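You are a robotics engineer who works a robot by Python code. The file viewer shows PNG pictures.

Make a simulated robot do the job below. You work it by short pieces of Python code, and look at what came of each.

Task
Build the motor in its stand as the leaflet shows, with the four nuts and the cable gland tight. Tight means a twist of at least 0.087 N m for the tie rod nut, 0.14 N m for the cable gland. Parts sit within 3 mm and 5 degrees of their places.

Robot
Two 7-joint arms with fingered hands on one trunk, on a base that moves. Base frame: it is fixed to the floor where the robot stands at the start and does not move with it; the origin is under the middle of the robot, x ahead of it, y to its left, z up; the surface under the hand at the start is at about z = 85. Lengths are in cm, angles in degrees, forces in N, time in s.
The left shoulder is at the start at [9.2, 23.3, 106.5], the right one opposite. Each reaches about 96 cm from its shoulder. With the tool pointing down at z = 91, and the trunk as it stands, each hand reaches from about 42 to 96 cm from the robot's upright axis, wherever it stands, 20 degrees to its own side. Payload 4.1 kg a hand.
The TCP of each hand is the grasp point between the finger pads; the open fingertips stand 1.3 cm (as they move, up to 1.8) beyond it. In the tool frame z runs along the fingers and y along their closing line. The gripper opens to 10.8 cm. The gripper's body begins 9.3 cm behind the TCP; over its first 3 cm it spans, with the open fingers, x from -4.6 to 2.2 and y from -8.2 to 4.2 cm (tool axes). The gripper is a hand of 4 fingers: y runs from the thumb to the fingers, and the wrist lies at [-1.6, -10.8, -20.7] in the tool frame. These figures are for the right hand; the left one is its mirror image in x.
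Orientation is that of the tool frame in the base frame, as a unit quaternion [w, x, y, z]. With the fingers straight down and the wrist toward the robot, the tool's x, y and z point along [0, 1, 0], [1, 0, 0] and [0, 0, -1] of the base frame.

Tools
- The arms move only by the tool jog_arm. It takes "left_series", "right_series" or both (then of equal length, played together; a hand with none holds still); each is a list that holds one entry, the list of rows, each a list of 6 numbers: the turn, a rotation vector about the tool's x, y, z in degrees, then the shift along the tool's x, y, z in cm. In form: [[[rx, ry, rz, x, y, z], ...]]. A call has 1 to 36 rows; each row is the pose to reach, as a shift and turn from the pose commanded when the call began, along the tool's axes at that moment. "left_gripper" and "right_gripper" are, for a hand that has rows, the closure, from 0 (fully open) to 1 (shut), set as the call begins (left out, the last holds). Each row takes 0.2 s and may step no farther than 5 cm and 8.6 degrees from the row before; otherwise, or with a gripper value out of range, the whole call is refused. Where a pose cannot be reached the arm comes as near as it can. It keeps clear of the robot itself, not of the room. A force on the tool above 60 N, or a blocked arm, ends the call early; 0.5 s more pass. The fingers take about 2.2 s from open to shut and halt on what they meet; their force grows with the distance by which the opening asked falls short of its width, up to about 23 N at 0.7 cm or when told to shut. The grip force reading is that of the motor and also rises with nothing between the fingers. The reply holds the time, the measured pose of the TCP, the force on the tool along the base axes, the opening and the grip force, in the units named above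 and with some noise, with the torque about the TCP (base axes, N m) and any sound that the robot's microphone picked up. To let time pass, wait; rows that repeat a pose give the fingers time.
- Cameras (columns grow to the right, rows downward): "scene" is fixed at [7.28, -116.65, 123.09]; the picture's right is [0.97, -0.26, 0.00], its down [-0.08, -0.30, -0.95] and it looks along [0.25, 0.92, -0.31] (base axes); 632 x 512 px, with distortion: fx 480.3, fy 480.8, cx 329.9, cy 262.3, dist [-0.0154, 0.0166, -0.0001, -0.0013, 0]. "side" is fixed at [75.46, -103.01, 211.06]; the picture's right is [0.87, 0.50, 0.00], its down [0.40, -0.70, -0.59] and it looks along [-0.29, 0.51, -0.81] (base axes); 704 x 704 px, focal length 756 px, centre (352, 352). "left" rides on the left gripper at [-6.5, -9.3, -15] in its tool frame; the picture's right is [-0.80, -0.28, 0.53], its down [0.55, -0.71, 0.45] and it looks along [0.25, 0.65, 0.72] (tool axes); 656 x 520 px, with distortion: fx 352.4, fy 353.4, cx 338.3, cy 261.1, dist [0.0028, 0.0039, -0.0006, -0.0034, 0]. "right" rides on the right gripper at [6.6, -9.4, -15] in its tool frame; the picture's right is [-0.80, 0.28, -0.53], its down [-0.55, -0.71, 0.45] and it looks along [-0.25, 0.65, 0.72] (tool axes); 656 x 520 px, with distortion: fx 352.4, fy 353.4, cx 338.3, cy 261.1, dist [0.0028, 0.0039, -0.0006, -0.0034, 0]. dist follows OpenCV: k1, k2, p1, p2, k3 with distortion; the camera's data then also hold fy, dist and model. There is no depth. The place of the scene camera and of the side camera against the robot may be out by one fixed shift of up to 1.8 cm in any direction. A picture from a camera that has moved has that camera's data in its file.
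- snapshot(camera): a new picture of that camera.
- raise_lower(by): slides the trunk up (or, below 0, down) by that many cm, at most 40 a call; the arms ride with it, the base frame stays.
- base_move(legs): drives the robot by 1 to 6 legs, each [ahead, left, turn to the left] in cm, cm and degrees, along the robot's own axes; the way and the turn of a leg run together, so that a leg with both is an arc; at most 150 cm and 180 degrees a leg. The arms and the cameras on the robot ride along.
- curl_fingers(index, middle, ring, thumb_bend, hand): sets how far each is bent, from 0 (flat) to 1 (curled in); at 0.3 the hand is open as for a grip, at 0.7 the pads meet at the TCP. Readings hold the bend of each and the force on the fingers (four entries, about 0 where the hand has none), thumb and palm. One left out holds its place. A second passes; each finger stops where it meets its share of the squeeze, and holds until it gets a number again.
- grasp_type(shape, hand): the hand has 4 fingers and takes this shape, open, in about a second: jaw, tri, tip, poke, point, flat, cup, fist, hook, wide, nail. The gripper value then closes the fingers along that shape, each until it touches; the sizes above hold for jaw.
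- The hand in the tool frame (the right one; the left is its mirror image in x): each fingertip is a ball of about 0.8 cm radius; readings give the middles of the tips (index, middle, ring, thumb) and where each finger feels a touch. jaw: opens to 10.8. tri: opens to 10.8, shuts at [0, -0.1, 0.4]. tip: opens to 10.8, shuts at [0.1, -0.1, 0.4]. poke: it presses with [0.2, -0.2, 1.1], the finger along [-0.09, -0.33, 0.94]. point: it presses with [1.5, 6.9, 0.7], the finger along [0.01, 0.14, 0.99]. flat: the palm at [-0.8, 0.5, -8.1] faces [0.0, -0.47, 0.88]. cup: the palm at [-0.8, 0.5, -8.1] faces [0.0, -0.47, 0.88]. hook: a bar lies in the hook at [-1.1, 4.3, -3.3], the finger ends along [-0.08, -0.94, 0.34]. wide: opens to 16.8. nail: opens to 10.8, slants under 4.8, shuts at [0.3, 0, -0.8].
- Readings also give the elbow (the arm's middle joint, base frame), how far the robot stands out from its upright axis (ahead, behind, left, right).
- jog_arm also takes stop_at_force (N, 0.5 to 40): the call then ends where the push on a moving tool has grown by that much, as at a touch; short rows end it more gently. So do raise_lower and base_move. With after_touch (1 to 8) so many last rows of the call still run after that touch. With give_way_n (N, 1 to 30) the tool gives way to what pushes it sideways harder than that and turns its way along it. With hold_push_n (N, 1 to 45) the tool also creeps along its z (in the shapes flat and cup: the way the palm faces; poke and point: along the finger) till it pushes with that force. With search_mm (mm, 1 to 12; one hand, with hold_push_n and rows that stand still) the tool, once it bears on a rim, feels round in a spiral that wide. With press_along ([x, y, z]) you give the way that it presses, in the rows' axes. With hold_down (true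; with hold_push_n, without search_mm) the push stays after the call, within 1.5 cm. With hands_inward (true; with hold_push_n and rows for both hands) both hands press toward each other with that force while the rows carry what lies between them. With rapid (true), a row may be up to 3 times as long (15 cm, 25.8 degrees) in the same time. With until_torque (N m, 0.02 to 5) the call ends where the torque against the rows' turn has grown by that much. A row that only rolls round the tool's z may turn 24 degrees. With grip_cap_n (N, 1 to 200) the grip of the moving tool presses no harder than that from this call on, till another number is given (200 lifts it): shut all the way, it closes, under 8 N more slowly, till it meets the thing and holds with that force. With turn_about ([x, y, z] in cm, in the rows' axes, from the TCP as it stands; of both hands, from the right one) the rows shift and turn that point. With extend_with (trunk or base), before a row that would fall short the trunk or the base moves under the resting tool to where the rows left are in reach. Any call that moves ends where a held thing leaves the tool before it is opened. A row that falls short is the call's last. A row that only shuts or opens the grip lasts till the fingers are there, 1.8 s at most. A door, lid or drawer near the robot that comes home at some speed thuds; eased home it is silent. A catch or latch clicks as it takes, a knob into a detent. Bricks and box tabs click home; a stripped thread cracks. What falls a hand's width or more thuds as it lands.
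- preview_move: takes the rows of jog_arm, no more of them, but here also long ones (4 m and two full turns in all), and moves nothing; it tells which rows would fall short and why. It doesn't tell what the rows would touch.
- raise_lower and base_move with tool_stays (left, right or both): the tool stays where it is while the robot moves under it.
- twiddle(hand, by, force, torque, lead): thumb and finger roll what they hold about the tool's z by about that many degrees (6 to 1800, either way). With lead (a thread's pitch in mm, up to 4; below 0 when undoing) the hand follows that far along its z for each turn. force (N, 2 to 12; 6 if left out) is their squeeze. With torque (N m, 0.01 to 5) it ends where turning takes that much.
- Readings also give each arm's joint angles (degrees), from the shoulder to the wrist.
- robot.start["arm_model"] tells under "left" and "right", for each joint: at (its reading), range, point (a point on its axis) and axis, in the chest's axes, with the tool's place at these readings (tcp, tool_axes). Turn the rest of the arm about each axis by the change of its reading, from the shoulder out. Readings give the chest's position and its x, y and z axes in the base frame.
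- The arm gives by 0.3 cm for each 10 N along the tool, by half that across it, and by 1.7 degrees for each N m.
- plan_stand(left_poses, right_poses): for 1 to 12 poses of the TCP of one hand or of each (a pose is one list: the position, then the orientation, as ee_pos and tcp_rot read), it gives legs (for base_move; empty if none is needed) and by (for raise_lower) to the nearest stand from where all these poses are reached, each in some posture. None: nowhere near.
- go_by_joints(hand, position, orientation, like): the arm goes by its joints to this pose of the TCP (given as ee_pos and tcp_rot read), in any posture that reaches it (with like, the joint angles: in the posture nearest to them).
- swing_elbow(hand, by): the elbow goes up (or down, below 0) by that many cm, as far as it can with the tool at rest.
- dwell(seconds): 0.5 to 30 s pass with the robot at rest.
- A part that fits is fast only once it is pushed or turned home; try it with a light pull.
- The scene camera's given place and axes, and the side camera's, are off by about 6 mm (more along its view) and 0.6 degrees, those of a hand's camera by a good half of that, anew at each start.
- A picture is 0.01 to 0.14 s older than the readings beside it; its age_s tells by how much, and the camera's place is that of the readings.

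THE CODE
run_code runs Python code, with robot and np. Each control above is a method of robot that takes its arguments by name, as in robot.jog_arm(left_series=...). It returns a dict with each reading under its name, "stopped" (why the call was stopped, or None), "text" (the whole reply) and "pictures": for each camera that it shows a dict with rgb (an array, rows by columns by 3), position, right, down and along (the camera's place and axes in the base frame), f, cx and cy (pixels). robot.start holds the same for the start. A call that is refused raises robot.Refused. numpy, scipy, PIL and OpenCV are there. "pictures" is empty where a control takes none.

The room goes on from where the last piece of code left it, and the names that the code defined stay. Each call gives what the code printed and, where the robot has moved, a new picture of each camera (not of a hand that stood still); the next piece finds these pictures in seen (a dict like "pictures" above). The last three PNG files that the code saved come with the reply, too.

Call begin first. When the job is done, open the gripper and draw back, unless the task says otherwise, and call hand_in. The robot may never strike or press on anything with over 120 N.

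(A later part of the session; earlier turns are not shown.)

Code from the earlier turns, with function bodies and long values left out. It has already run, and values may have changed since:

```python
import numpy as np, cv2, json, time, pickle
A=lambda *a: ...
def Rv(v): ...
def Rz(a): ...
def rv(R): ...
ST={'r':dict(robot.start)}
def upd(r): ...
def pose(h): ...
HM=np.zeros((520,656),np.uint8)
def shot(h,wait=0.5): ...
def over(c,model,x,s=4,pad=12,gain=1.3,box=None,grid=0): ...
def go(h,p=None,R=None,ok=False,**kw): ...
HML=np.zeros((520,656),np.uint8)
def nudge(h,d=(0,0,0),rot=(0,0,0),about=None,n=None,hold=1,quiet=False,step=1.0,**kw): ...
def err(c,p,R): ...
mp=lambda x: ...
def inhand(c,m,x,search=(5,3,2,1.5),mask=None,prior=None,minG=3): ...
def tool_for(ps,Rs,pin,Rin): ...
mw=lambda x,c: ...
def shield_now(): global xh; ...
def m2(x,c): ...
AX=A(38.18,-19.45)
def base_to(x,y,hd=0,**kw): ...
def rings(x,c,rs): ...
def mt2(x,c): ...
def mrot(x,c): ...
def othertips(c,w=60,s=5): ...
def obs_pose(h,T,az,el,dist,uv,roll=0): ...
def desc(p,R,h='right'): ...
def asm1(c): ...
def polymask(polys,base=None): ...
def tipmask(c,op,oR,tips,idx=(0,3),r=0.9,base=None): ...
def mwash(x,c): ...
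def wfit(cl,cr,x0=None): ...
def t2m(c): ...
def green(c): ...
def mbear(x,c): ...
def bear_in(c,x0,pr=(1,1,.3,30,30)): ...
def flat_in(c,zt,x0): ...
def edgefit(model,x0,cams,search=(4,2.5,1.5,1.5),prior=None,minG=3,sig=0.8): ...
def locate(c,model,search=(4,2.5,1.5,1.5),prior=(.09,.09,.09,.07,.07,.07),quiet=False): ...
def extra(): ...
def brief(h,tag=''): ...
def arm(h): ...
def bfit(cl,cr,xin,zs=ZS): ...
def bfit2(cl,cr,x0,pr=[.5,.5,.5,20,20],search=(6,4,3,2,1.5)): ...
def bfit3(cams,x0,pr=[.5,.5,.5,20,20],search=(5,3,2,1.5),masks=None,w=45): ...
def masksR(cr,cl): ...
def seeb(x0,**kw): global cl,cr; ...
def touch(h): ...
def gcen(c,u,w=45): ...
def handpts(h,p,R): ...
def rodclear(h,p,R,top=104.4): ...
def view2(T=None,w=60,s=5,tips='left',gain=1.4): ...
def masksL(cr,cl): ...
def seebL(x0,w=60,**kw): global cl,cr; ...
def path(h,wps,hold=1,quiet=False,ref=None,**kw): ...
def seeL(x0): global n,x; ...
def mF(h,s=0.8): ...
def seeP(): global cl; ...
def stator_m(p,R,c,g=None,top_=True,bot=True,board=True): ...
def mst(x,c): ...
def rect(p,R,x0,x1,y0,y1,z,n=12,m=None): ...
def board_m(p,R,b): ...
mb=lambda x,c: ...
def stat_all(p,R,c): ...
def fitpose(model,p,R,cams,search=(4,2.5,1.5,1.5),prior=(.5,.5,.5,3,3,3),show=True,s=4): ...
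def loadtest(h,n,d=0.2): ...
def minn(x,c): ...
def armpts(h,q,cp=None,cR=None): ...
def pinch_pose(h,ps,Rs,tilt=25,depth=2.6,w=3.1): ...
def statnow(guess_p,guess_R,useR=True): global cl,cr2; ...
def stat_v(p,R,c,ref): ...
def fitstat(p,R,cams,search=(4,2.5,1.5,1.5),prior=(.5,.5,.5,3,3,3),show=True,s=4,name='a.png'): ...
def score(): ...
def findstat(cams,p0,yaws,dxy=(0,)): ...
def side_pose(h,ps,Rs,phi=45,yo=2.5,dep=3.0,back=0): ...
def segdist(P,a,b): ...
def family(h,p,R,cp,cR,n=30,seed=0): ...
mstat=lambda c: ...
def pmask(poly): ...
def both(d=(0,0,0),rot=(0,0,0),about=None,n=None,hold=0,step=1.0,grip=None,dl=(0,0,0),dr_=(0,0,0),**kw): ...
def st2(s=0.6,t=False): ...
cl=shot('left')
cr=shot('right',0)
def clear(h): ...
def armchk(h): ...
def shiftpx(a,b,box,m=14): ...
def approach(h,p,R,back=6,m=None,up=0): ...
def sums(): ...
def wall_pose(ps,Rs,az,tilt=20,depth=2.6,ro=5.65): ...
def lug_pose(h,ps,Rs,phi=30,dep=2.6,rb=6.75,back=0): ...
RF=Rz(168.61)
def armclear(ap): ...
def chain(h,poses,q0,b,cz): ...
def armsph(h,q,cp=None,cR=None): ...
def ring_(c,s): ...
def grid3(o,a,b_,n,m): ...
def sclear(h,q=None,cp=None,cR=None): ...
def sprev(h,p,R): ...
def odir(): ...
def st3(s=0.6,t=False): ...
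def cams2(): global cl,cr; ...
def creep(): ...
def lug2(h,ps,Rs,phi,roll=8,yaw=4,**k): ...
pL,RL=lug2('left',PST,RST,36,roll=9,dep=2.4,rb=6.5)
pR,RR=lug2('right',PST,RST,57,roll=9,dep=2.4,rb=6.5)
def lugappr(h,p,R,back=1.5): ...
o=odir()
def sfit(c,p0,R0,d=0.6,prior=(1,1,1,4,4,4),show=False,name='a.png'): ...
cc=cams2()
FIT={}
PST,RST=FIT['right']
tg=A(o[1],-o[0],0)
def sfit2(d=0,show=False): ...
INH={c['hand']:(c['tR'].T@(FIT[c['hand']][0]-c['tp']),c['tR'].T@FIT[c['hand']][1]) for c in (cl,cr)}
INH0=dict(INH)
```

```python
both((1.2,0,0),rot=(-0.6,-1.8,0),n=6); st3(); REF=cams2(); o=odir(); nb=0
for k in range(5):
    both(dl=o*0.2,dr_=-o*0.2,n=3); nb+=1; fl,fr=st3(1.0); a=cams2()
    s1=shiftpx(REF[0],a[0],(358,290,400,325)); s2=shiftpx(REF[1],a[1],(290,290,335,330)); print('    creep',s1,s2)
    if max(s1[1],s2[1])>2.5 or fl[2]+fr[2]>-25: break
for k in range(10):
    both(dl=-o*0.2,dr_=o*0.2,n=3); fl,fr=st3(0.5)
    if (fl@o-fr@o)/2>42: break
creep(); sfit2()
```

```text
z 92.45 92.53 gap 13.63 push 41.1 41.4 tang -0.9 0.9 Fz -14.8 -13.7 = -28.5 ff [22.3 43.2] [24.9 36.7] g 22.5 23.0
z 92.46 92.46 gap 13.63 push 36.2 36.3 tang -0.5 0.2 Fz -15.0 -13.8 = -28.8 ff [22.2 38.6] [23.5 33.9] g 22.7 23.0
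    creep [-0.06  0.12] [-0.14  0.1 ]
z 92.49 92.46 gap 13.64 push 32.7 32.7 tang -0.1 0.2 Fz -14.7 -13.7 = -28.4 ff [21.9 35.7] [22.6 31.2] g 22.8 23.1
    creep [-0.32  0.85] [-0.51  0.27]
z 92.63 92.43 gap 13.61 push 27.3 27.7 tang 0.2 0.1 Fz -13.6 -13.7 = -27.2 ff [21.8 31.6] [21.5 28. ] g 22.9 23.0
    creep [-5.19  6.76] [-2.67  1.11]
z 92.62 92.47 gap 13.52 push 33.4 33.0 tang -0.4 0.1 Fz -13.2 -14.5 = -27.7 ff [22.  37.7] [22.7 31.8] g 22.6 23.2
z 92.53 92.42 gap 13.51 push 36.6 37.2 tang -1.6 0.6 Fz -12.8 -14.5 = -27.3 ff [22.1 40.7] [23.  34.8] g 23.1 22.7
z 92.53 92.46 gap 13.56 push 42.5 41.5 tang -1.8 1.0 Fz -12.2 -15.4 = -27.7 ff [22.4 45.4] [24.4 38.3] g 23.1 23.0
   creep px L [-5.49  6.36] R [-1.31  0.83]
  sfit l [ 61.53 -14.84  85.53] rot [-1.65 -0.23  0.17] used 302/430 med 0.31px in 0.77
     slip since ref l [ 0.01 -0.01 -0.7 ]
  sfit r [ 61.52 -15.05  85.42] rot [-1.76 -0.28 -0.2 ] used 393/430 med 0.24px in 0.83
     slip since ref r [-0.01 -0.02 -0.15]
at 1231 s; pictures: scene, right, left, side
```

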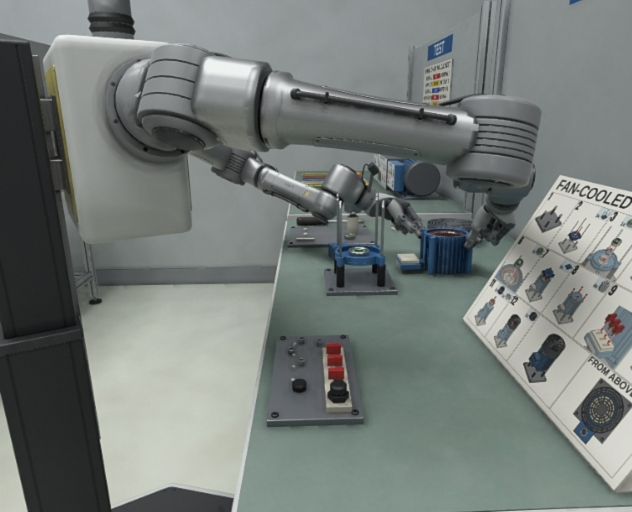

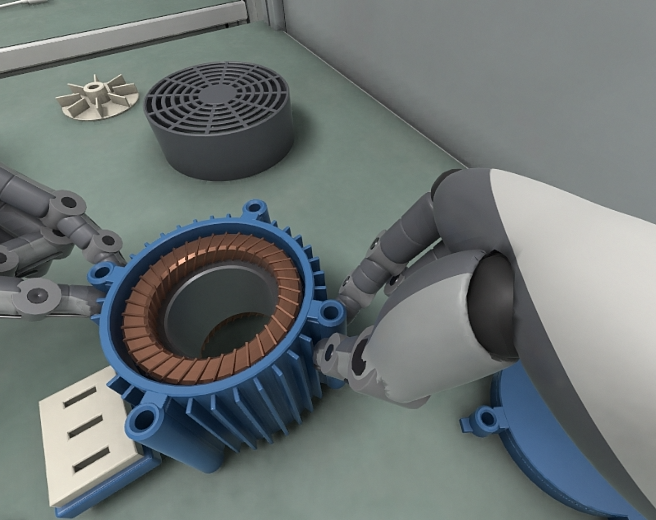

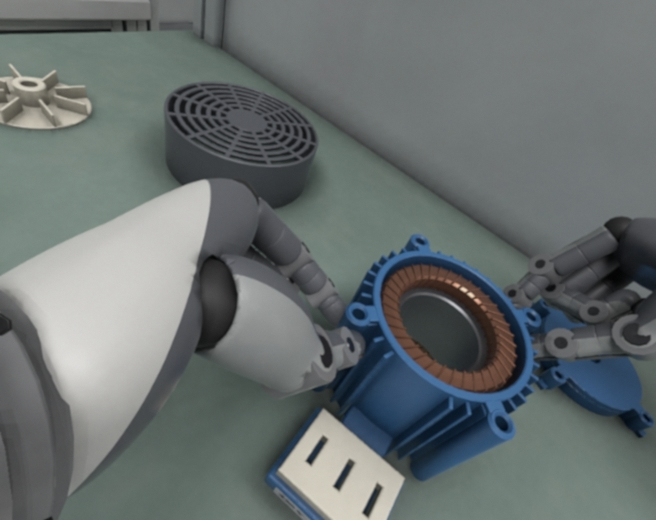

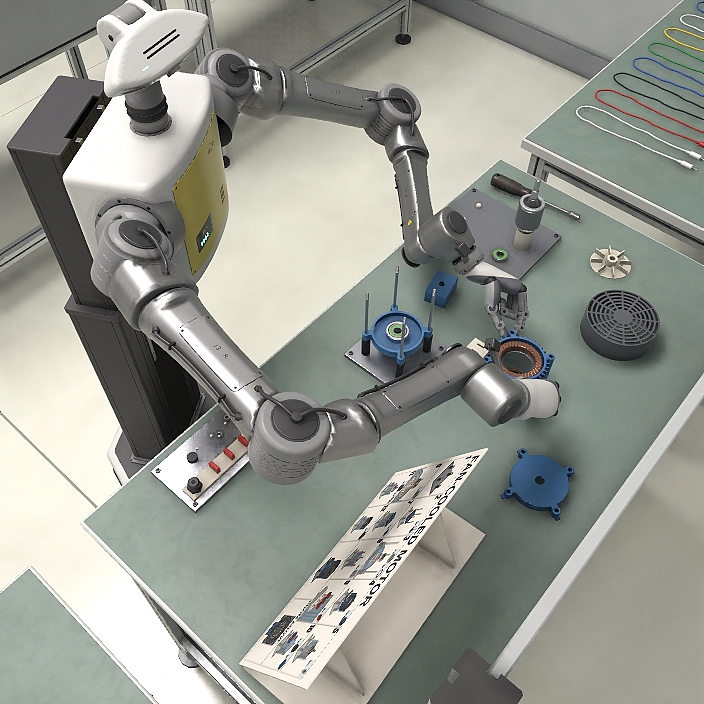

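```python
both((0,0,0.25),dl=(0,0,0.3),n=5); st3(t=True); REF=cams2(); o=odir()
for k in range(8):
    both(dl=o*0.15,dr_=-o*0.15,n=3); fl,fr=st3(1.0); a=cams2()
    s1=shiftpx(REF[0],a[0],(345,295,385,330)); s2=shiftpx(REF[1],a[1],(290,290,335,330)); print('    creep',s1,s2)
    if max(s1[1],s2[1])>3.5 or fl[2]+fr[2]>-26: break
st3(t=True); sfit2()
```

```text
z 93.09 92.72 gap 13.53 push 41.4 41.4 tang -1.1 0.4 Fz -13.2 -15.1 = -28.3 ff [22.5 44.7] [23.9 38.8] g 23.0 23.2
  touch [' [[-0.11, 1.13, 0.38], -, -, [-0.4, -0.68, 0.95]]'] tips [[-0.11, 1.49, 0.33], [-0.05, -0.59, 0.17]]
  touch [' [[0.4, 1.42, 0.56], -, -, [0.47, -0.79, 0.96]]'] tips [[0.4, 1.69, 0.4], [0.12, -0.68, 0.32]]
z 93.11 92.75 gap 13.53 push 38.3 38.3 tang -0.9 0.8 Fz -13.3 -15.0 = -28.3 ff [22.  41.8] [24.4 35.5] g 23.8 23.3
    creep [0.05 0.1 ] [-0.04 -0.03]
z 93.13 92.72 gap 13.53 push 34.5 34.5 tang -0.2 0.4 Fz -13.6 -14.8 = -28.3 ff [22. 38.] [22.7 33.6] g 23.2 23.1
    creep [-0.    0.13] [-0.1   0.06]
z 93.09 92.72 gap 13.62 push 31.0 30.8 tang -0.4 0.2 Fz -13.5 -14.7 = -28.1 ff [21.6 34.8] [22.5 30.3] g 23.0 23.5
    creep [-0.15  0.36] [-0.4   0.08]
z 93.22 92.73 gap 13.73 push 27.4 27.0 tang -0.4 0.1 Fz -13.3 -14.7 = -28.0 ff [21.1 31.8] [22.3 27.2] g 23.4 23.7
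    creep [-0.37  1.66] [-0.43  0.22]
z 93.38 92.75 gap 13.62 push 22.6 23.8 tang -0.1 -0.1 Fz -12.0 -13.7 = -25.7 ff [21.  27.7] [21.4 26.5] g 22.6 23.3
    creep [-4.65  7.74] [0.05 6.26]
z 93.38 92.75 gap 13.62 push 23.1 23.8 tang -0.1 -0.3 Fz -11.6 -14.0 = -25.6 ff [21.1 27.6] [21.4 26.4] g 23.1 23.8
  touch [' [[-0.14, 1.01, 0.46], -, -, [-0.49, -0.45, 0.59]]'] tips [[-0.11, 1.49, 0.33], [-0.1, -0.68, 0.17]]
  touch [' [[0.41, 1.32, 0.47], -, -, [0.42, -0.68, 0.7]]'] tips [[0.4, 1.69, 0.4], [0.12, -0.68, 0.32]]
  sfit l [ 61.01 -14.44  85.95] rot [1.17 1.42 1.04] used 213/430 med 0.67px in 0.44
     slip since ref l [-0.15  0.18 -0.72]
  sfit r [ 61.45 -14.89  85.3 ] rot [-0.14 -0.12  0.38] used 403/430 med 0.25px in 0.79
     slip since ref r [-0.03 -0.   -0.73]
at 1244 s; pictures: scene, left, side
```

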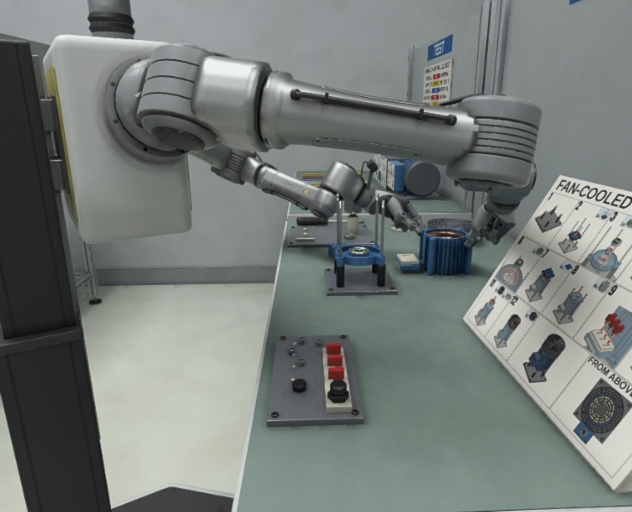

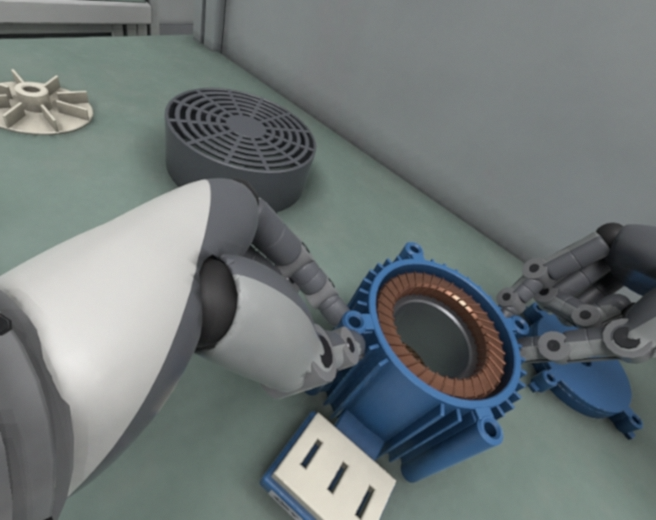

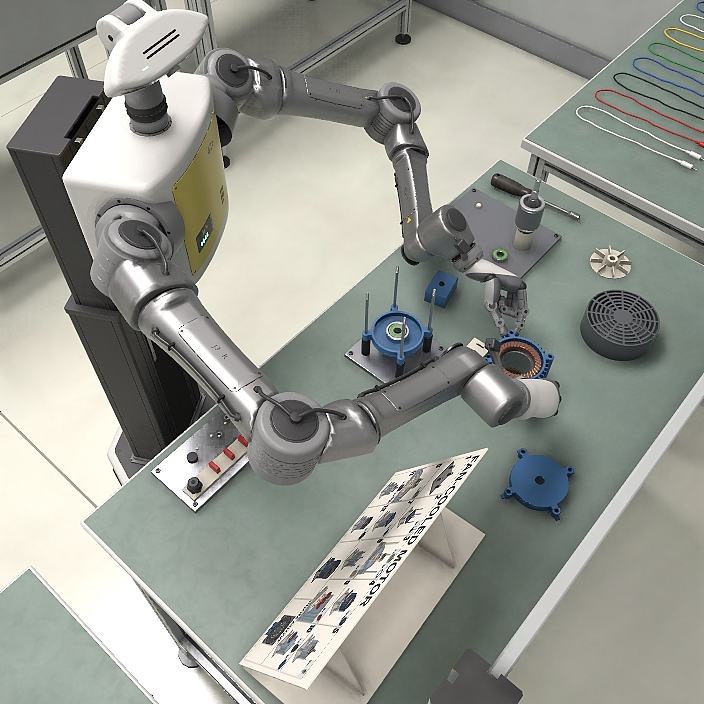

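```python
both((0,0,-0.6),n=4); st3()
both(dl=o*0.8,dr_=-o*0.8,n=5); st3()
both(n=1,hold=6,grip=0.68); both(dl=o*1.3,dr_=-o*1.3,n=4); st3()
cc=cams2(); PST,RST=sfit(cr,A(61.45,-14.9,85.25),Rz(169),prior=(1,1,.2,.3,.3,4)); PST[2]=85.22; RST=Rz(rv(RST)[2])
pL,RL=lug2('left',PST,RST,45,roll=7.5,yaw=3,dep=2.45,rb=6.5); pR,RR=lug2('right',PST,RST,57,roll=7.5,yaw=3,dep=2.75,rb=6.5)
sprev('left',pL,RL); sprev('right',pR,RR)
lugappr('left',pL,RL); lugappr('right',pR,RR)
both(n=1,hold=10,grip=1.0,grip_cap_n=200); st3(t=True)
o=odir(); tg=A(o[1],-o[0],0)
for k in range(16):
    both(dl=-o*0.2+tg*np.clip(fl@tg,-6,6)*0.015*(k>0),dr_=o*0.2+tg*np.clip(fr@tg,-6,6)*0.015*(k>0),n=2); fl,fr=st3(0.5)
    if (fl@o-fr@o)/2>44: break
touch('left'); touch('right')
```

```text
z 93.31 92.75 gap 13.69 push 22.3 25.4 tang 2.4 -1.7 Fz -0.7 -4.5 = -5.2 ff [24.1 26.4] [21.3 28.9] g 22.7 23.1
z 93.26 92.65 gap 13.79 push 6.3 10.3 tang 2.8 -1.3 Fz -2.2 -5.1 = -7.3 ff [19.9 17.2] [19.8 20.3] g 22.8 22.9
z 93.35 92.90 gap 15.67 push -0.1 0.1 tang -0.1 0.0 Fz 0.1 0.3 = 0.4 ff [0. 0.] [0. 0.] g 0.1 0.0
  sfit r [ 61.38 -14.92  85.22] rot [ 0.04 -0.22  0.58] used 403/430 med 0.26px in 0.83
   left q [ 64.  40. -82.  99.  22. -47. 137.] e0.00 {'rotor': 17.7, 'rods': 6.4, 'leaf': 40.1, 'lid': 8.2, 'bench': 12.1}
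   right q [ 68.  50. -74.  82.  93. -37.  40.] e0.00 {'rotor': 48.6, 'rods': 15.1, 'leaf': 6.0, 'lid': 34.6, 'bench': 15.8}
  locate l [ 0.03 -0.05  0.09 -0.07  0.13  0.09] used 338/430 med 0.33px in 0.75
  corr [0.05 0.12 0.05] [ 0.15  0.01 -0.02]
[l] t=1257 p=[57.76 -9.21 91.83] yaw=37.3 tilt=45.2 F=[0.1 0.9 0. ] T=[ 0.    0.03 -0.04] w=3.6 g=0.0 ff=[0.0, 0.0, 0.1, 0.1, 0.1, 0.0]  
{'rotor': 17.9, 'rods': 6.6, 'leaf': 40.5, 'lid': 8.4, 'bench': 12.4}
  locate r [ 0.04 -0.03 -0.01 -0.07 -0.05  0.03] used 412/430 med 0.27px in 0.80
  corr [0.04 0.08 0.  ] [ 0.13 -0.23 -0.  ]
[r] t=1260 p=[ 65.26 -20.32  91.73] yaw=31.1 tilt=33.4 F=[ 0.7 -0.1 -0.7] T=[-0.01 -0.01  0.  ] w=3.57 g=0.0 ff=[0.0, 0.0, 0.0, 0.0, 0.0, 0.0]  
{'rotor': 48.5, 'rods': 14.8, 'leaf': 6.2, 'lid': 34.5, 'bench': 16.1}
z 91.75 91.50 gap 14.20 push 7.5 7.0 tang 1.2 3.1 Fz 0.0 -0.2 = -0.1 ff [20.5 19.6] [22.3 19. ] g 23.4 23.5
  touch [' [[-0.19, 0.44, 0.49], -, -, [-0.22, -0.84, 0.33]]'] tips [[-0.1, 0.73, 0.5], [0.01, -1.3, 0.17]]
  touch [' [[0.2, 0.4, 0.59], -, -, [0.22, -0.71, 0.29]]'] tips [[0.11, 0.79, 0.48], [0.17, -1.11, 0.22]]
z 91.75 91.50 gap 14.14 push 12.4 11.1 tang -0.9 3.7 Fz 0.3 -0.2 = 0.2 ff [21.5 22.2] [23.7 19.8] g 22.9 23.3
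z 91.74 91.51 gap 14.10 push 16.9 14.1 tang -1.9 3.8 Fz 0.0 0.2 = 0.2 ff [22.1 23. ] [24.6 21. ] g 23.1 23.3
z 91.75 91.62 gap 13.90 push 18.9 17.9 tang -0.1 1.1 Fz 1.0 -0.1 = 0.9 ff [23.3 23.8] [24.2 23.7] g 22.9 22.9
z 91.76 91.62 gap 13.83 push 22.6 21.1 tang -1.1 0.5 Fz -0.1 -0.5 = -0.6 ff [23.5 24.8] [24.4 24. ] g 23.4 23.1
z 91.70 91.48 gap 13.94 push 27.5 24.9 tang -1.1 0.3 Fz 0.2 0.2 = 0.5 ff [25.2 25.8] [24.9 24.9] g 23.5 22.9
z 91.70 91.48 gap 13.85 push 30.9 27.8 tang -0.7 0.1 Fz 0.2 0.3 = 0.4 ff [25.8 27.7] [25.  25.4] g 22.9 22.7
z 91.68 91.47 gap 13.48 push 34.4 30.5 tang -2.0 1.1 Fz 2.3 0.0 = 2.4 ff [25.7 31.2] [27.1 26.4] g 23.1 22.8
z 91.68 91.68 gap 13.36 push 39.3 32.9 tang -1.6 1.4 Fz 2.6 0.0 = 2.6 ff [26.5 35.3] [29.4 27.9] g 22.7 23.1
z 91.69 91.65 gap 13.26 push 42.3 35.3 tang -2.3 2.4 Fz 0.2 -0.2 = 0.0 ff [27.2 37.7] [29.  31.6] g 22.3 23.1
z 91.70 91.65 gap 13.24 push 47.0 38.4 tang -1.6 0.4 Fz 0.9 0.2 = 1.1 ff [28.5 40.8] [29.2 33.4] g 22.8 23.2
z 91.70 91.65 gap 13.24 push 52.7 43.7 tang -1.9 1.6 Fz 0.9 -0.1 = 0.8 ff [30.2 44.7] [31.4 36.9] g 23.6 22.9
  touch [' [[-0.23, 0.41, 0.61], -, -, [-0.36, -1.49, 0.67]]'] tips [[-0.09, 0.64, 0.34], [-0.01, -1.7, 0.18]]
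  touch [' [[0.11, 0.65, 0.64], -, -, [0.16, -1.29, 0.6]]'] tips [[0.09, 0.85, 0.42], [0.06, -1.48, 0.31]]
at 1281 s; pictures: scene, right, left, side
```

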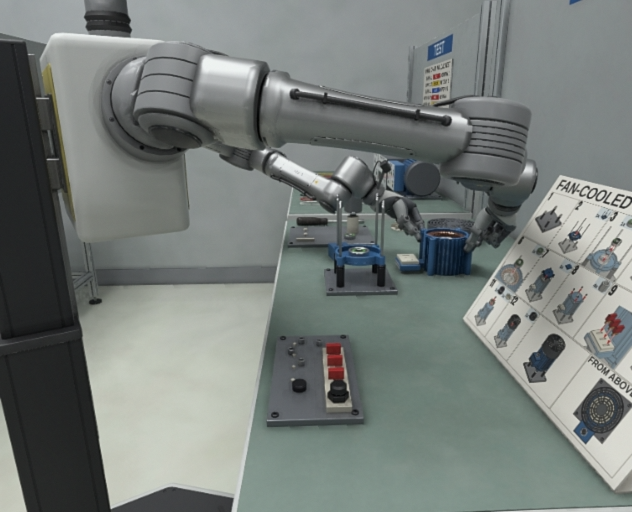

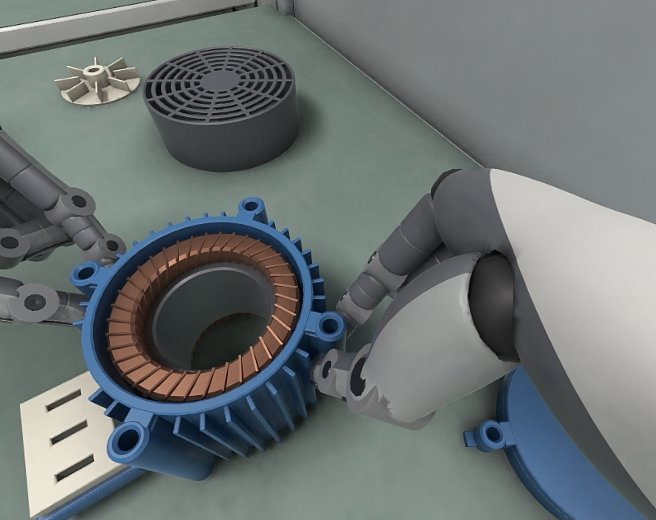

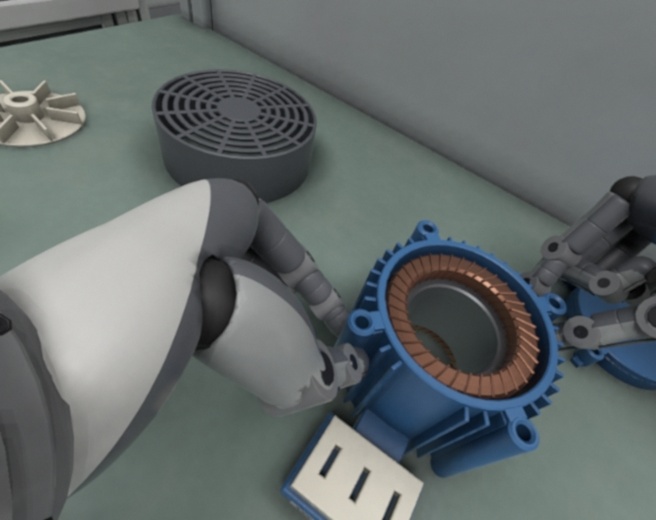

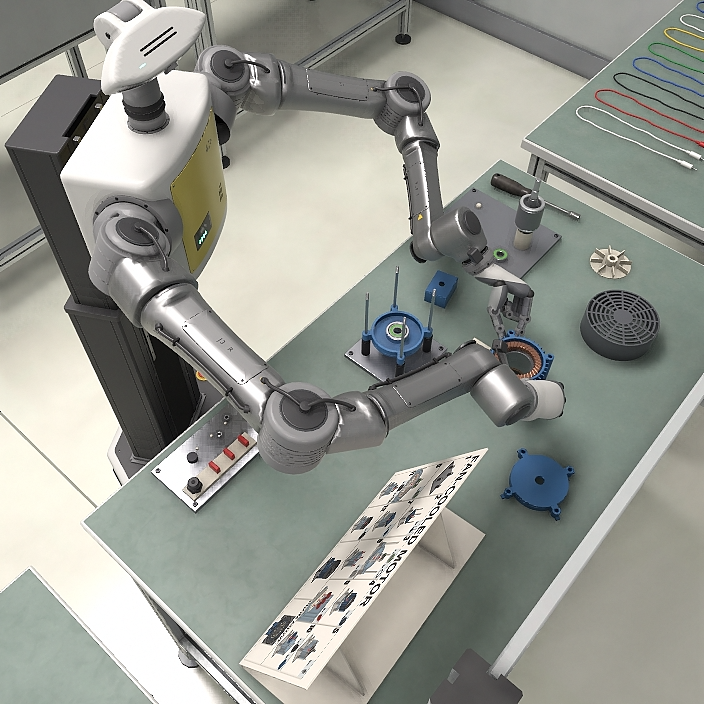

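```python
both(dl=o*0.15,n=2); st3()
for c in cams2(): FIT[c['hand']]=sfit(c,PST,RST)
def setref():
    global INH,INH0,REF
    INH={c['hand']:(c['tR'].T@(FIT[c['hand']][0]-c['tp']),c['tR'].T@FIT[c['hand']][1]) for c in (cl,cr)}; INH0=dict(INH); REF=[cl,cr]
setref()
def creep():
    a=cams2(); s1=shiftpx(REF[0],a[0],(352,305,392,340)); s2=shiftpx(REF[1],a[1],(290,305,338,342)); print('   creep px L',s1,'R',s2); return max(s1[1],s2[1])
for k in range(10):
    both((0,0,0.15),n=2); fl,fr=st3(0.5)
    if k%3==0: creep()
st3(2,t=True); creep(); sfit2()
```

```text
z 91.70 91.65 gap 13.24 push 49.5 43.1 tang -0.6 1.5 Fz 1.3 0.1 = 1.3 ff [28.5 43.2] [31.4 36.4] g 22.9 22.3
  sfit l [ 61.34 -14.71  85.27] rot [ 0.14 -0.31  0.9 ] used 321/430 med 0.34px in 0.79
  sfit r [ 61.36 -14.99  85.25] rot [ 0.06 -0.17  0.57] used 396/430 med 0.28px in 0.80
z 91.70 91.66 gap 13.23 push 49.6 43.4 tang -1.3 1.9 Fz -0.7 -3.4 = -4.1 ff [29.5 42.5] [31.9 35.6] g 22.9 22.8
   creep px L [-0.09 -0.02] R [0.13 0.06]
z 91.71 91.67 gap 13.23 push 49.9 43.4 tang -1.5 2.3 Fz -4.1 -5.2 = -9.3 ff [29.2 42.6] [32.2 34.7] g 22.8 22.9
z 91.71 91.68 gap 13.22 push 49.8 43.1 tang -1.3 2.1 Fz -6.0 -6.0 = -12.0 ff [29.1 42.5] [32.5 33.9] g 22.4 23.5
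z 91.73 91.75 gap 13.18 push 48.9 42.3 tang -2.2 2.4 Fz -6.9 -9.7 = -16.6 ff [28.5 41.5] [33.4 32.1] g 23.3 22.6
   creep px L [-0.49  0.5 ] R [0.76 0.41]
z 91.80 91.81 gap 13.31 push 46.3 42.8 tang -0.7 1.4 Fz -10.9 -10.9 = -21.8 ff [28.3 38.9] [33.9 32.2] g 23.1 22.5
z 91.78 91.80 gap 13.36 push 45.2 44.4 tang -1.2 1.1 Fz -12.3 -12.4 = -24.8 ff [28.8 37.4] [33.3 33.2] g 22.7 23.7
z 91.92 91.81 gap 13.15 push 44.4 44.3 tang -1.0 0.6 Fz -14.2 -14.4 = -28.6 ff [29.  36.7] [33.2 33.1] g 23.1 23.6
   creep px L [-1.66  0.85] R [0.44 0.89]
z 91.98 91.96 gap 13.32 push 44.7 44.4 tang -0.4 0.5 Fz -14.3 -14.2 = -28.4 ff [29.3 36.3] [32.9 33. ] g 22.6 23.0
z 92.21 92.08 gap 13.26 push 44.5 43.9 tang -0.3 0.2 Fz -14.0 -14.0 = -28.1 ff [30.2 36.1] [32.4 34.1] g 23.2 22.9
z 92.23 92.35 gap 13.31 push 45.1 44.6 tang 0.4 0.6 Fz -14.4 -14.2 = -28.6 ff [30.2 36.3] [32.5 34. ] g 22.3 23.2
   creep px L [-2.24  1.03] R [-0.12  0.82]
z 92.22 92.36 gap 13.31 push 44.7 44.8 tang -0.1 0.2 Fz -14.4 -14.2 = -28.6 ff [30.3 36.4] [32.6 34. ] g 22.9 22.2
  touch [' [[-0.29, 0.5, 0.63], -, -, [-0.3, -1.51, 0.73]]'] tips [[-0.06, 0.78, 0.35], [-0.01, -1.7, 0.18]]
  touch [' [[0.23, 0.65, 0.85], -, -, [0.24, -1.47, 0.76]]'] tips [[0.09, 0.85, 0.42], [0.01, -1.6, 0.3]]
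   creep px L [-2.28  1.03] R [-0.13  0.82]
  sfit l [ 61.44 -15.01  85.8 ] rot [-0.92 -0.62  1.09] used 318/430 med 0.31px in 0.79
     slip since ref l [ 0.    0.02 -0.14]
  sfit r [ 61.59 -15.2   85.77] rot [-1.02 -0.48  0.87] used 397/430 med 0.27px in 0.82
     slip since ref r [ 0.02 -0.   -0.1 ]
at 1298 s; pictures: scene, right, left, side
```

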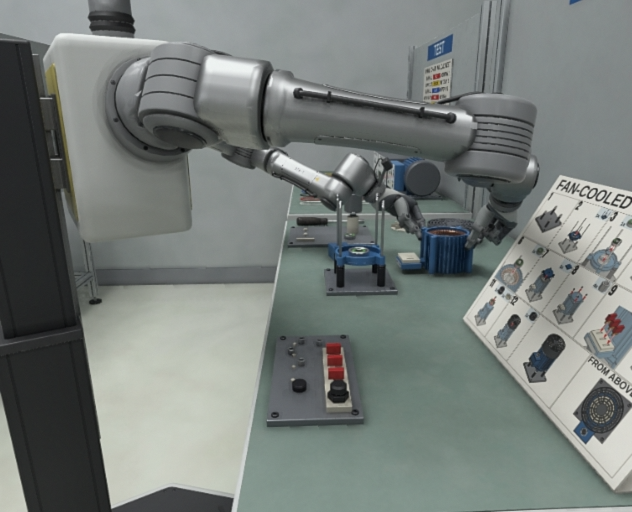

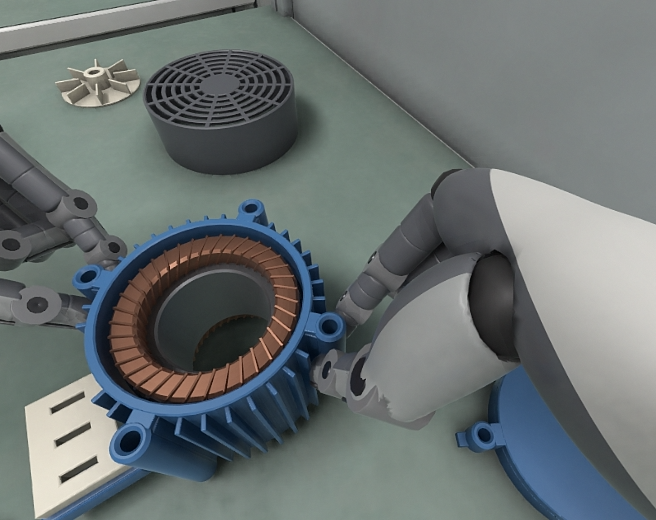

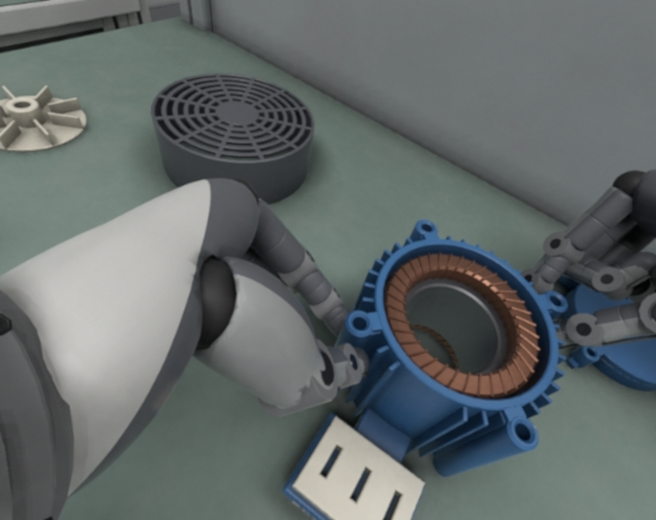

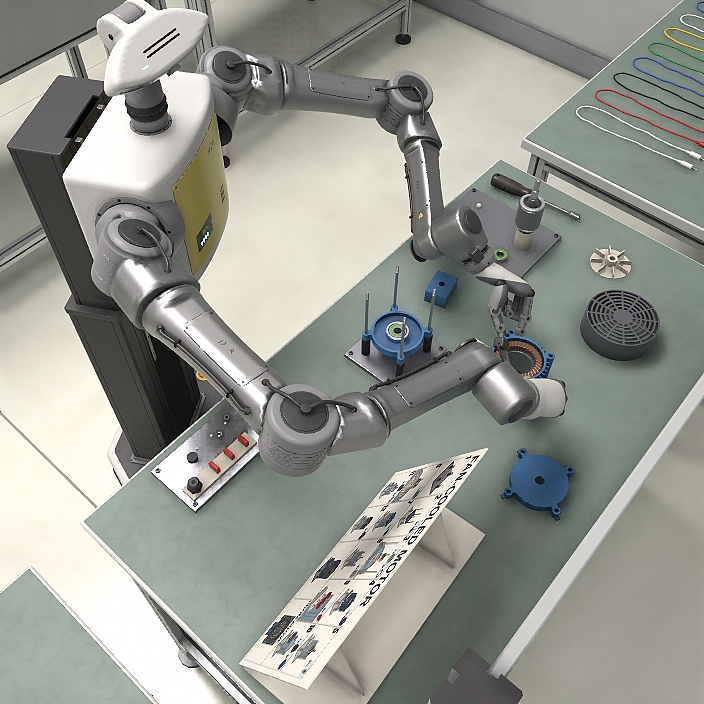

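```python
both(dl=-o*0.08,dr_=o*0.08,n=2); both(rot=(0.9,0.5,-0.9),n=4); st3(); sfit2(); setref()
both((0,0,2.0),n=1,hold=2); st3(); creep()
both((0,0,-2.0),n=6); st3(); creep()
t0=ST['r']['clock']; upd(robot.raise_lower(by=3)); print('dt',ST['r']['clock']-t0,extra()); st3(); creep(); print(ST['r']['trunk travel left (down, up)'],sclear('left'),sclear('right'))
```

```text
z 92.49 92.11 gap 13.11 push 46.7 46.7 tang -2.0 2.0 Fz -13.2 -15.1 = -28.2 ff [26.4 41.7] [34.7 34.8] g 23.4 23.4
  sfit l [ 61.42 -14.98  85.91] rot [ 0.32  0.61 -0.14] used 315/430 med 0.29px in 0.77
     slip since ref l [-0.01  0.02 -0.14]
  sfit r [ 61.34 -15.09  85.73] rot [ 0.29  0.73 -0.36] used 389/430 med 0.26px in 0.81
     slip since ref r [ 0.04 -0.   -0.12]
z 94.56 94.25 gap 13.17 push 44.5 44.4 tang -0.6 0.4 Fz -12.9 -15.6 = -28.5 ff [29.6 36.2] [33.3 34.4] g 22.9 23.4
   creep px L [-0.03 -0.2 ] R [0.49 0.44]
z 92.52 92.10 gap 13.20 push 46.3 46.4 tang -1.8 2.0 Fz -13.1 -15.8 = -28.8 ff [27.8 40.1] [37.  33.3] g 22.4 22.7
   creep px L [-0.56 -0.02] R [ 0.1 -0. ]
dt 1.099999999999909 
z 95.52 95.05 gap 13.22 push 45.8 46.6 tang -2.2 2.2 Fz -12.9 -15.2 = -28.2 ff [27.4 40.4] [36.8 33.4] g 23.3 23.3
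   creep px L [-0.48  0.21] R [0.18 0.01]
[-75.9, 18.1] {'rotor': 19.2, 'rods': 6.6, 'leaf': 41.0, 'lid': 12.9, 'bench': 16.8} {'rotor': 49.3, 'rods': 15.7, 'leaf': 6.8, 'lid': 36.2, 'bench': 19.9}
at 1307 s; pictures: scene, right, left, side
```

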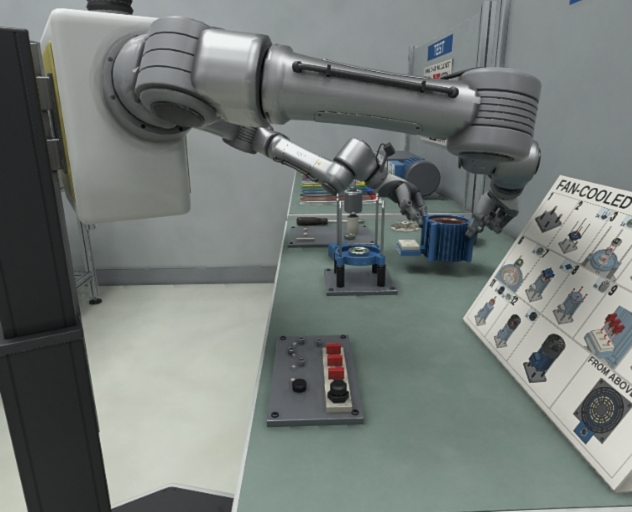

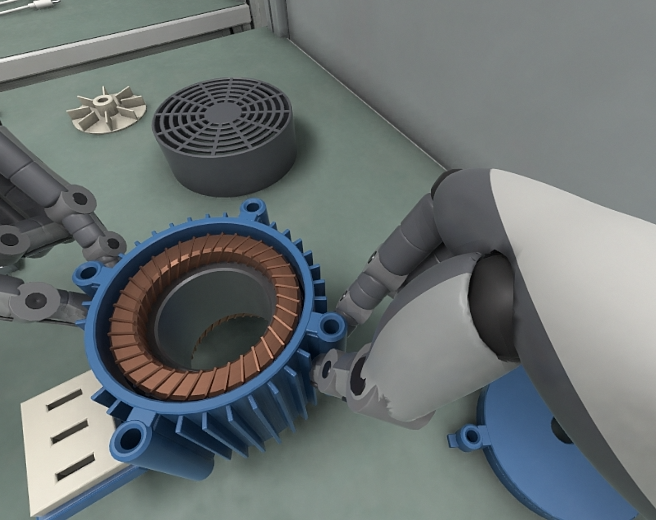

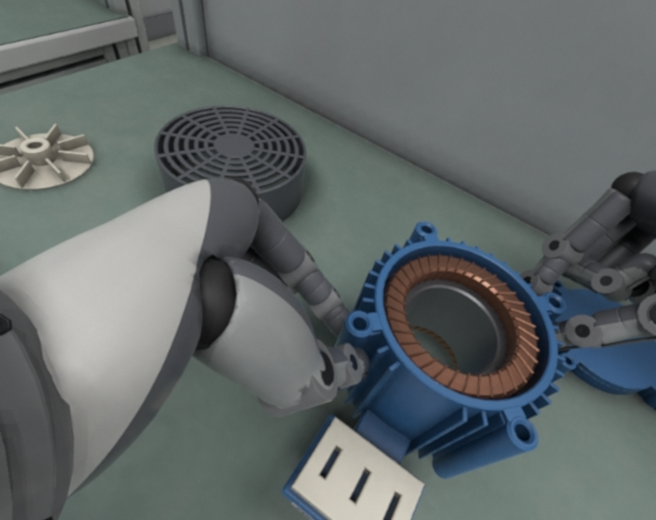

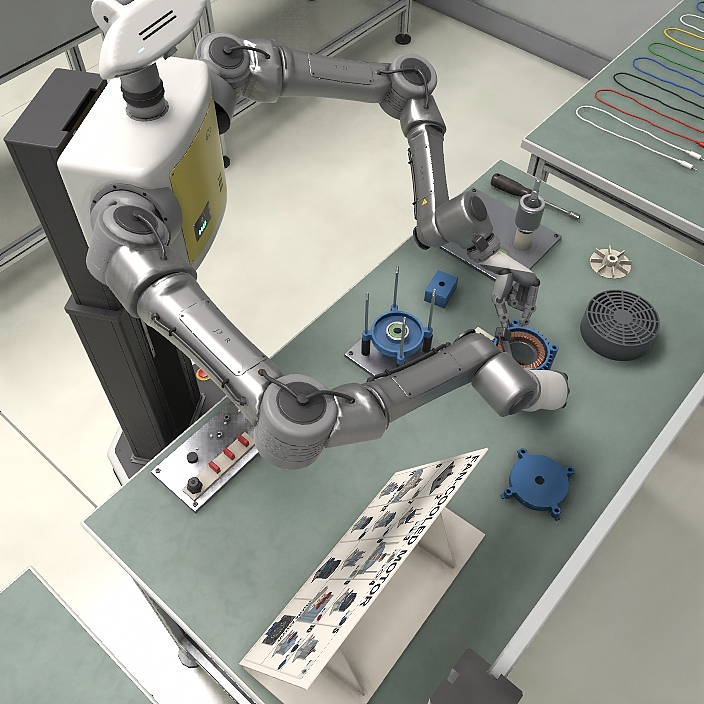

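```python
for d in (3,3,3,3,3,2.3):
    r=upd(robot.raise_lower(by=d)); 
    if r['stopped'] or extra(): print(r['stopped'],extra())
    fl,fr=st3(0.5)
    if creep()>2: break
sfit2(); print(ST['r']['trunk travel left (down, up)'],ST['r']['robot x, y, heading'])
```

```text
z 98.57 98.10 gap 13.10 push 46.5 46.2 tang -2.0 2.0 Fz -12.3 -16.1 = -28.4 ff [27.8 39.8] [36.3 34. ] g 23.0 22.8
   creep px L [-0.24  0.16] R [ 0.66 -0.  ]
z 101.50 101.05 gap 13.37 push 46.1 46.2 tang -1.1 1.5 Fz -12.8 -15.8 = -28.6 ff [27.4 39.8] [35.9 34. ] g 23.0 23.0
   creep px L [-0.3   0.21] R [0.57 0.02]
z 104.54 104.17 gap 13.35 push 46.2 46.0 tang -1.4 1.3 Fz -12.9 -15.7 = -28.6 ff [28.2 39. ] [35.2 35. ] g 23.6 22.6
   creep px L [-0.08  0.11] R [0.9  0.18]
z 107.46 107.04 gap 13.10 push 45.9 45.9 tang -1.8 1.7 Fz -12.7 -15.7 = -28.3 ff [27.6 39.4] [35.8 34.6] g 23.0 23.5
   creep px L [-0.06  0.13] R [0.96 0.12]
z 110.51 110.12 gap 13.20 push 45.3 45.9 tang -1.2 1.4 Fz -12.1 -15.4 = -27.5 ff [28.3 39.3] [35.3 34.9] g 23.2 22.5
   creep px L [-0.18  0.25] R [0.87 0.24]
z 112.78 112.49 gap 13.28 push 46.5 46.4 tang -1.2 1.1 Fz -13.2 -15.7 = -28.9 ff [28.4 39.4] [35.9 34.8] g 23.0 22.7
   creep px L [-0.52  0.23] R [0.46 0.2 ]
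  sfit l [ 61.35 -14.86 106.07] rot [ 0.53  0.97 -0.28] used 310/430 med 0.32px in 0.79
     slip since ref l [-0.01  0.   -0.05]
  sfit r [ 61.35 -15.09 106.  ] rot [ 0.55  0.96 -0.51] used 394/430 med 0.25px in 0.82
     slip since ref r [ 0.02  0.01 -0.06]
[-93.2, 0.8] [-11.03, -29.99, 18.1]
at 1316 s; pictures: scene, right, left, side
```

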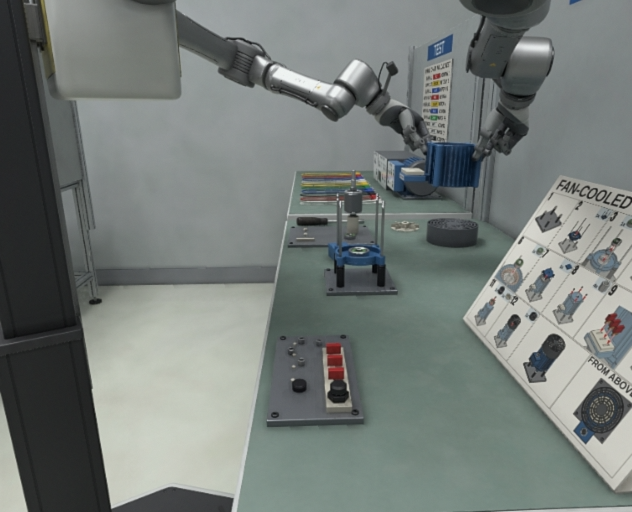

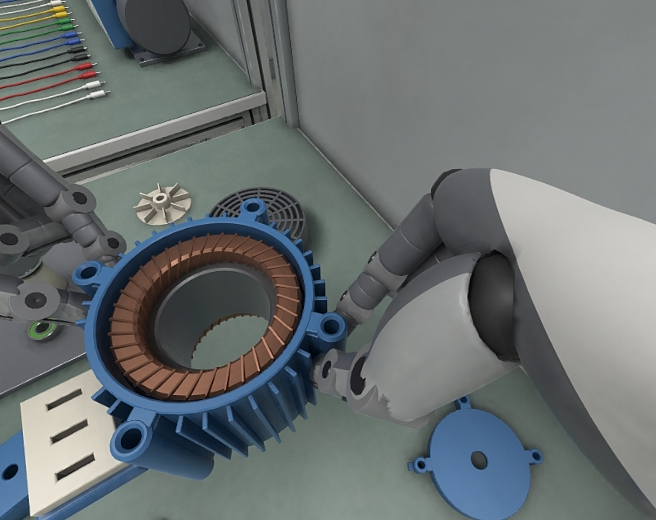

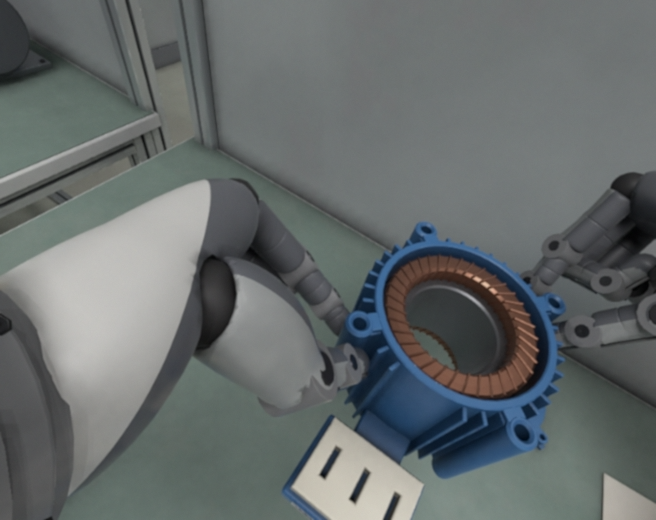

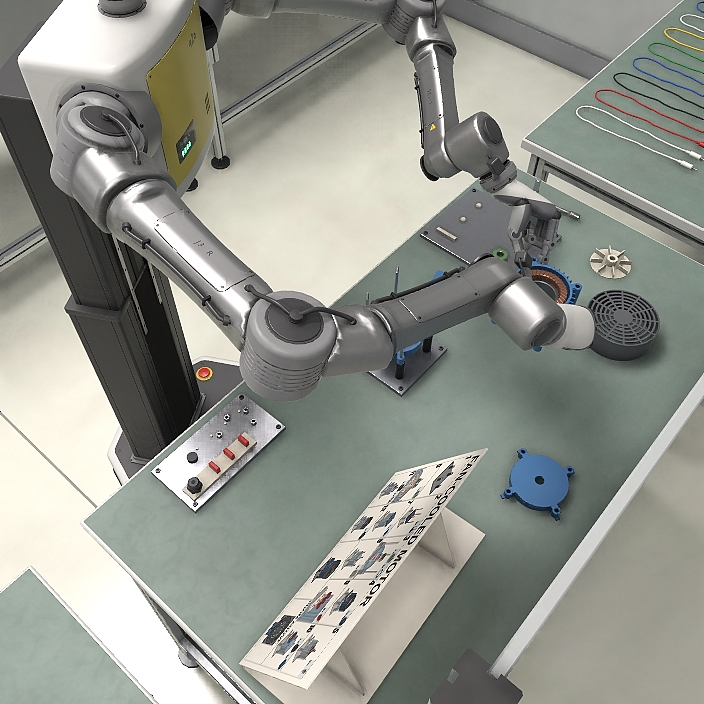

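```python
def statnow():
    p=(FIT['left'][0]+FIT['right'][0])/2; R=Rv((rv(FIT['left'][1]@RF.T)+rv(FIT['right'][1]@RF.T))/2)@RF; return p,R
p0,_=statnow(); m0=(pose('left')[0]+pose('right')[0])/2
for k in range(7):
    cur=p0+(pose('left')[0]+pose('right')[0])/2-m0; d=A(AX[0]-cur[0],AX[1]-cur[1],0); L=np.linalg.norm(d)
    if L<0.6: break
    d*=min(1,4.0/L); hd=ST['r']['robot x, y, heading'][2]; dl_=Rz(-hd)@d
    r=upd(robot.base_move(legs=[[float(dl_[0]),float(dl_[1]),0]])); print(r['robot x, y, heading'],r['stopped'],extra())
    fl,fr=st3(0.5)
    if creep()>2 or r['stopped']: break
sfit2()
```

```text
[-15.21, -31.03, 18.1] None 
z 112.85 112.59 gap 13.31 push 46.5 46.4 tang -1.7 2.2 Fz -13.2 -15.9 = -29.0 ff [27.9 40. ] [35.6 35.8] g 22.8 22.6
   creep px L [-0.16  0.31] R [0.73 0.12]
[-18.88, -31.83, 17.7] None 
z 112.94 112.43 gap 13.17 push 46.9 46.3 tang -1.5 1.2 Fz -13.3 -15.7 = -29.0 ff [27.9 40.2] [35.7 36. ] g 23.2 23.0
   creep px L [-0.16  0.34] R [0.81 0.13]
[-22.69, -32.68, 17.8] None 
z 112.89 112.43 gap 13.31 push 46.4 46.4 tang -1.9 2.0 Fz -12.7 -16.1 = -28.9 ff [28. 40.] [35.8 36.1] g 22.7 23.5
   creep px L [-0.16  0.37] R [0.88 0.15]
[-27.44, -33.17, 17.9] None 
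z 112.99 112.43 gap 13.23 push 46.5 45.8 tang -1.9 2.4 Fz -12.7 -15.7 = -28.4 ff [28.3 40. ] [35.9 36.2] g 22.6 23.8
   creep px L [-0.22  0.37] R [0.93 0.14]
[-30.46, -34.01, 18.1] None 
z 112.99 112.38 gap 13.15 push 46.5 46.4 tang -1.2 2.0 Fz -12.5 -15.5 = -28.0 ff [28.5 39.9] [36.1 36.1] g 22.8 23.0
   creep px L [-0.26  0.43] R [0.95 0.17]
[-34.84, -34.47, 17.9] None 
z 112.94 112.49 gap 13.12 push 46.4 46.1 tang -1.8 1.9 Fz -12.6 -15.8 = -28.4 ff [28.5 39.8] [36.2 36.2] g 23.3 22.7
   creep px L [-0.31  0.48] R [1.01 0.18]
  sfit l [ 37.98 -19.27 106.06] rot [ 0.68  1.2  -0.33] used 314/430 med 0.30px in 0.79
     slip since ref l [ 0.   -0.   -0.08]
  sfit r [ 37.98 -19.34 106.07] rot [ 0.62  1.19 -0.63] used 385/430 med 0.27px in 0.82
     slip since ref r [ 0.03  0.01 -0.08]
at 1328 s; pictures: scene, right, left, side
```

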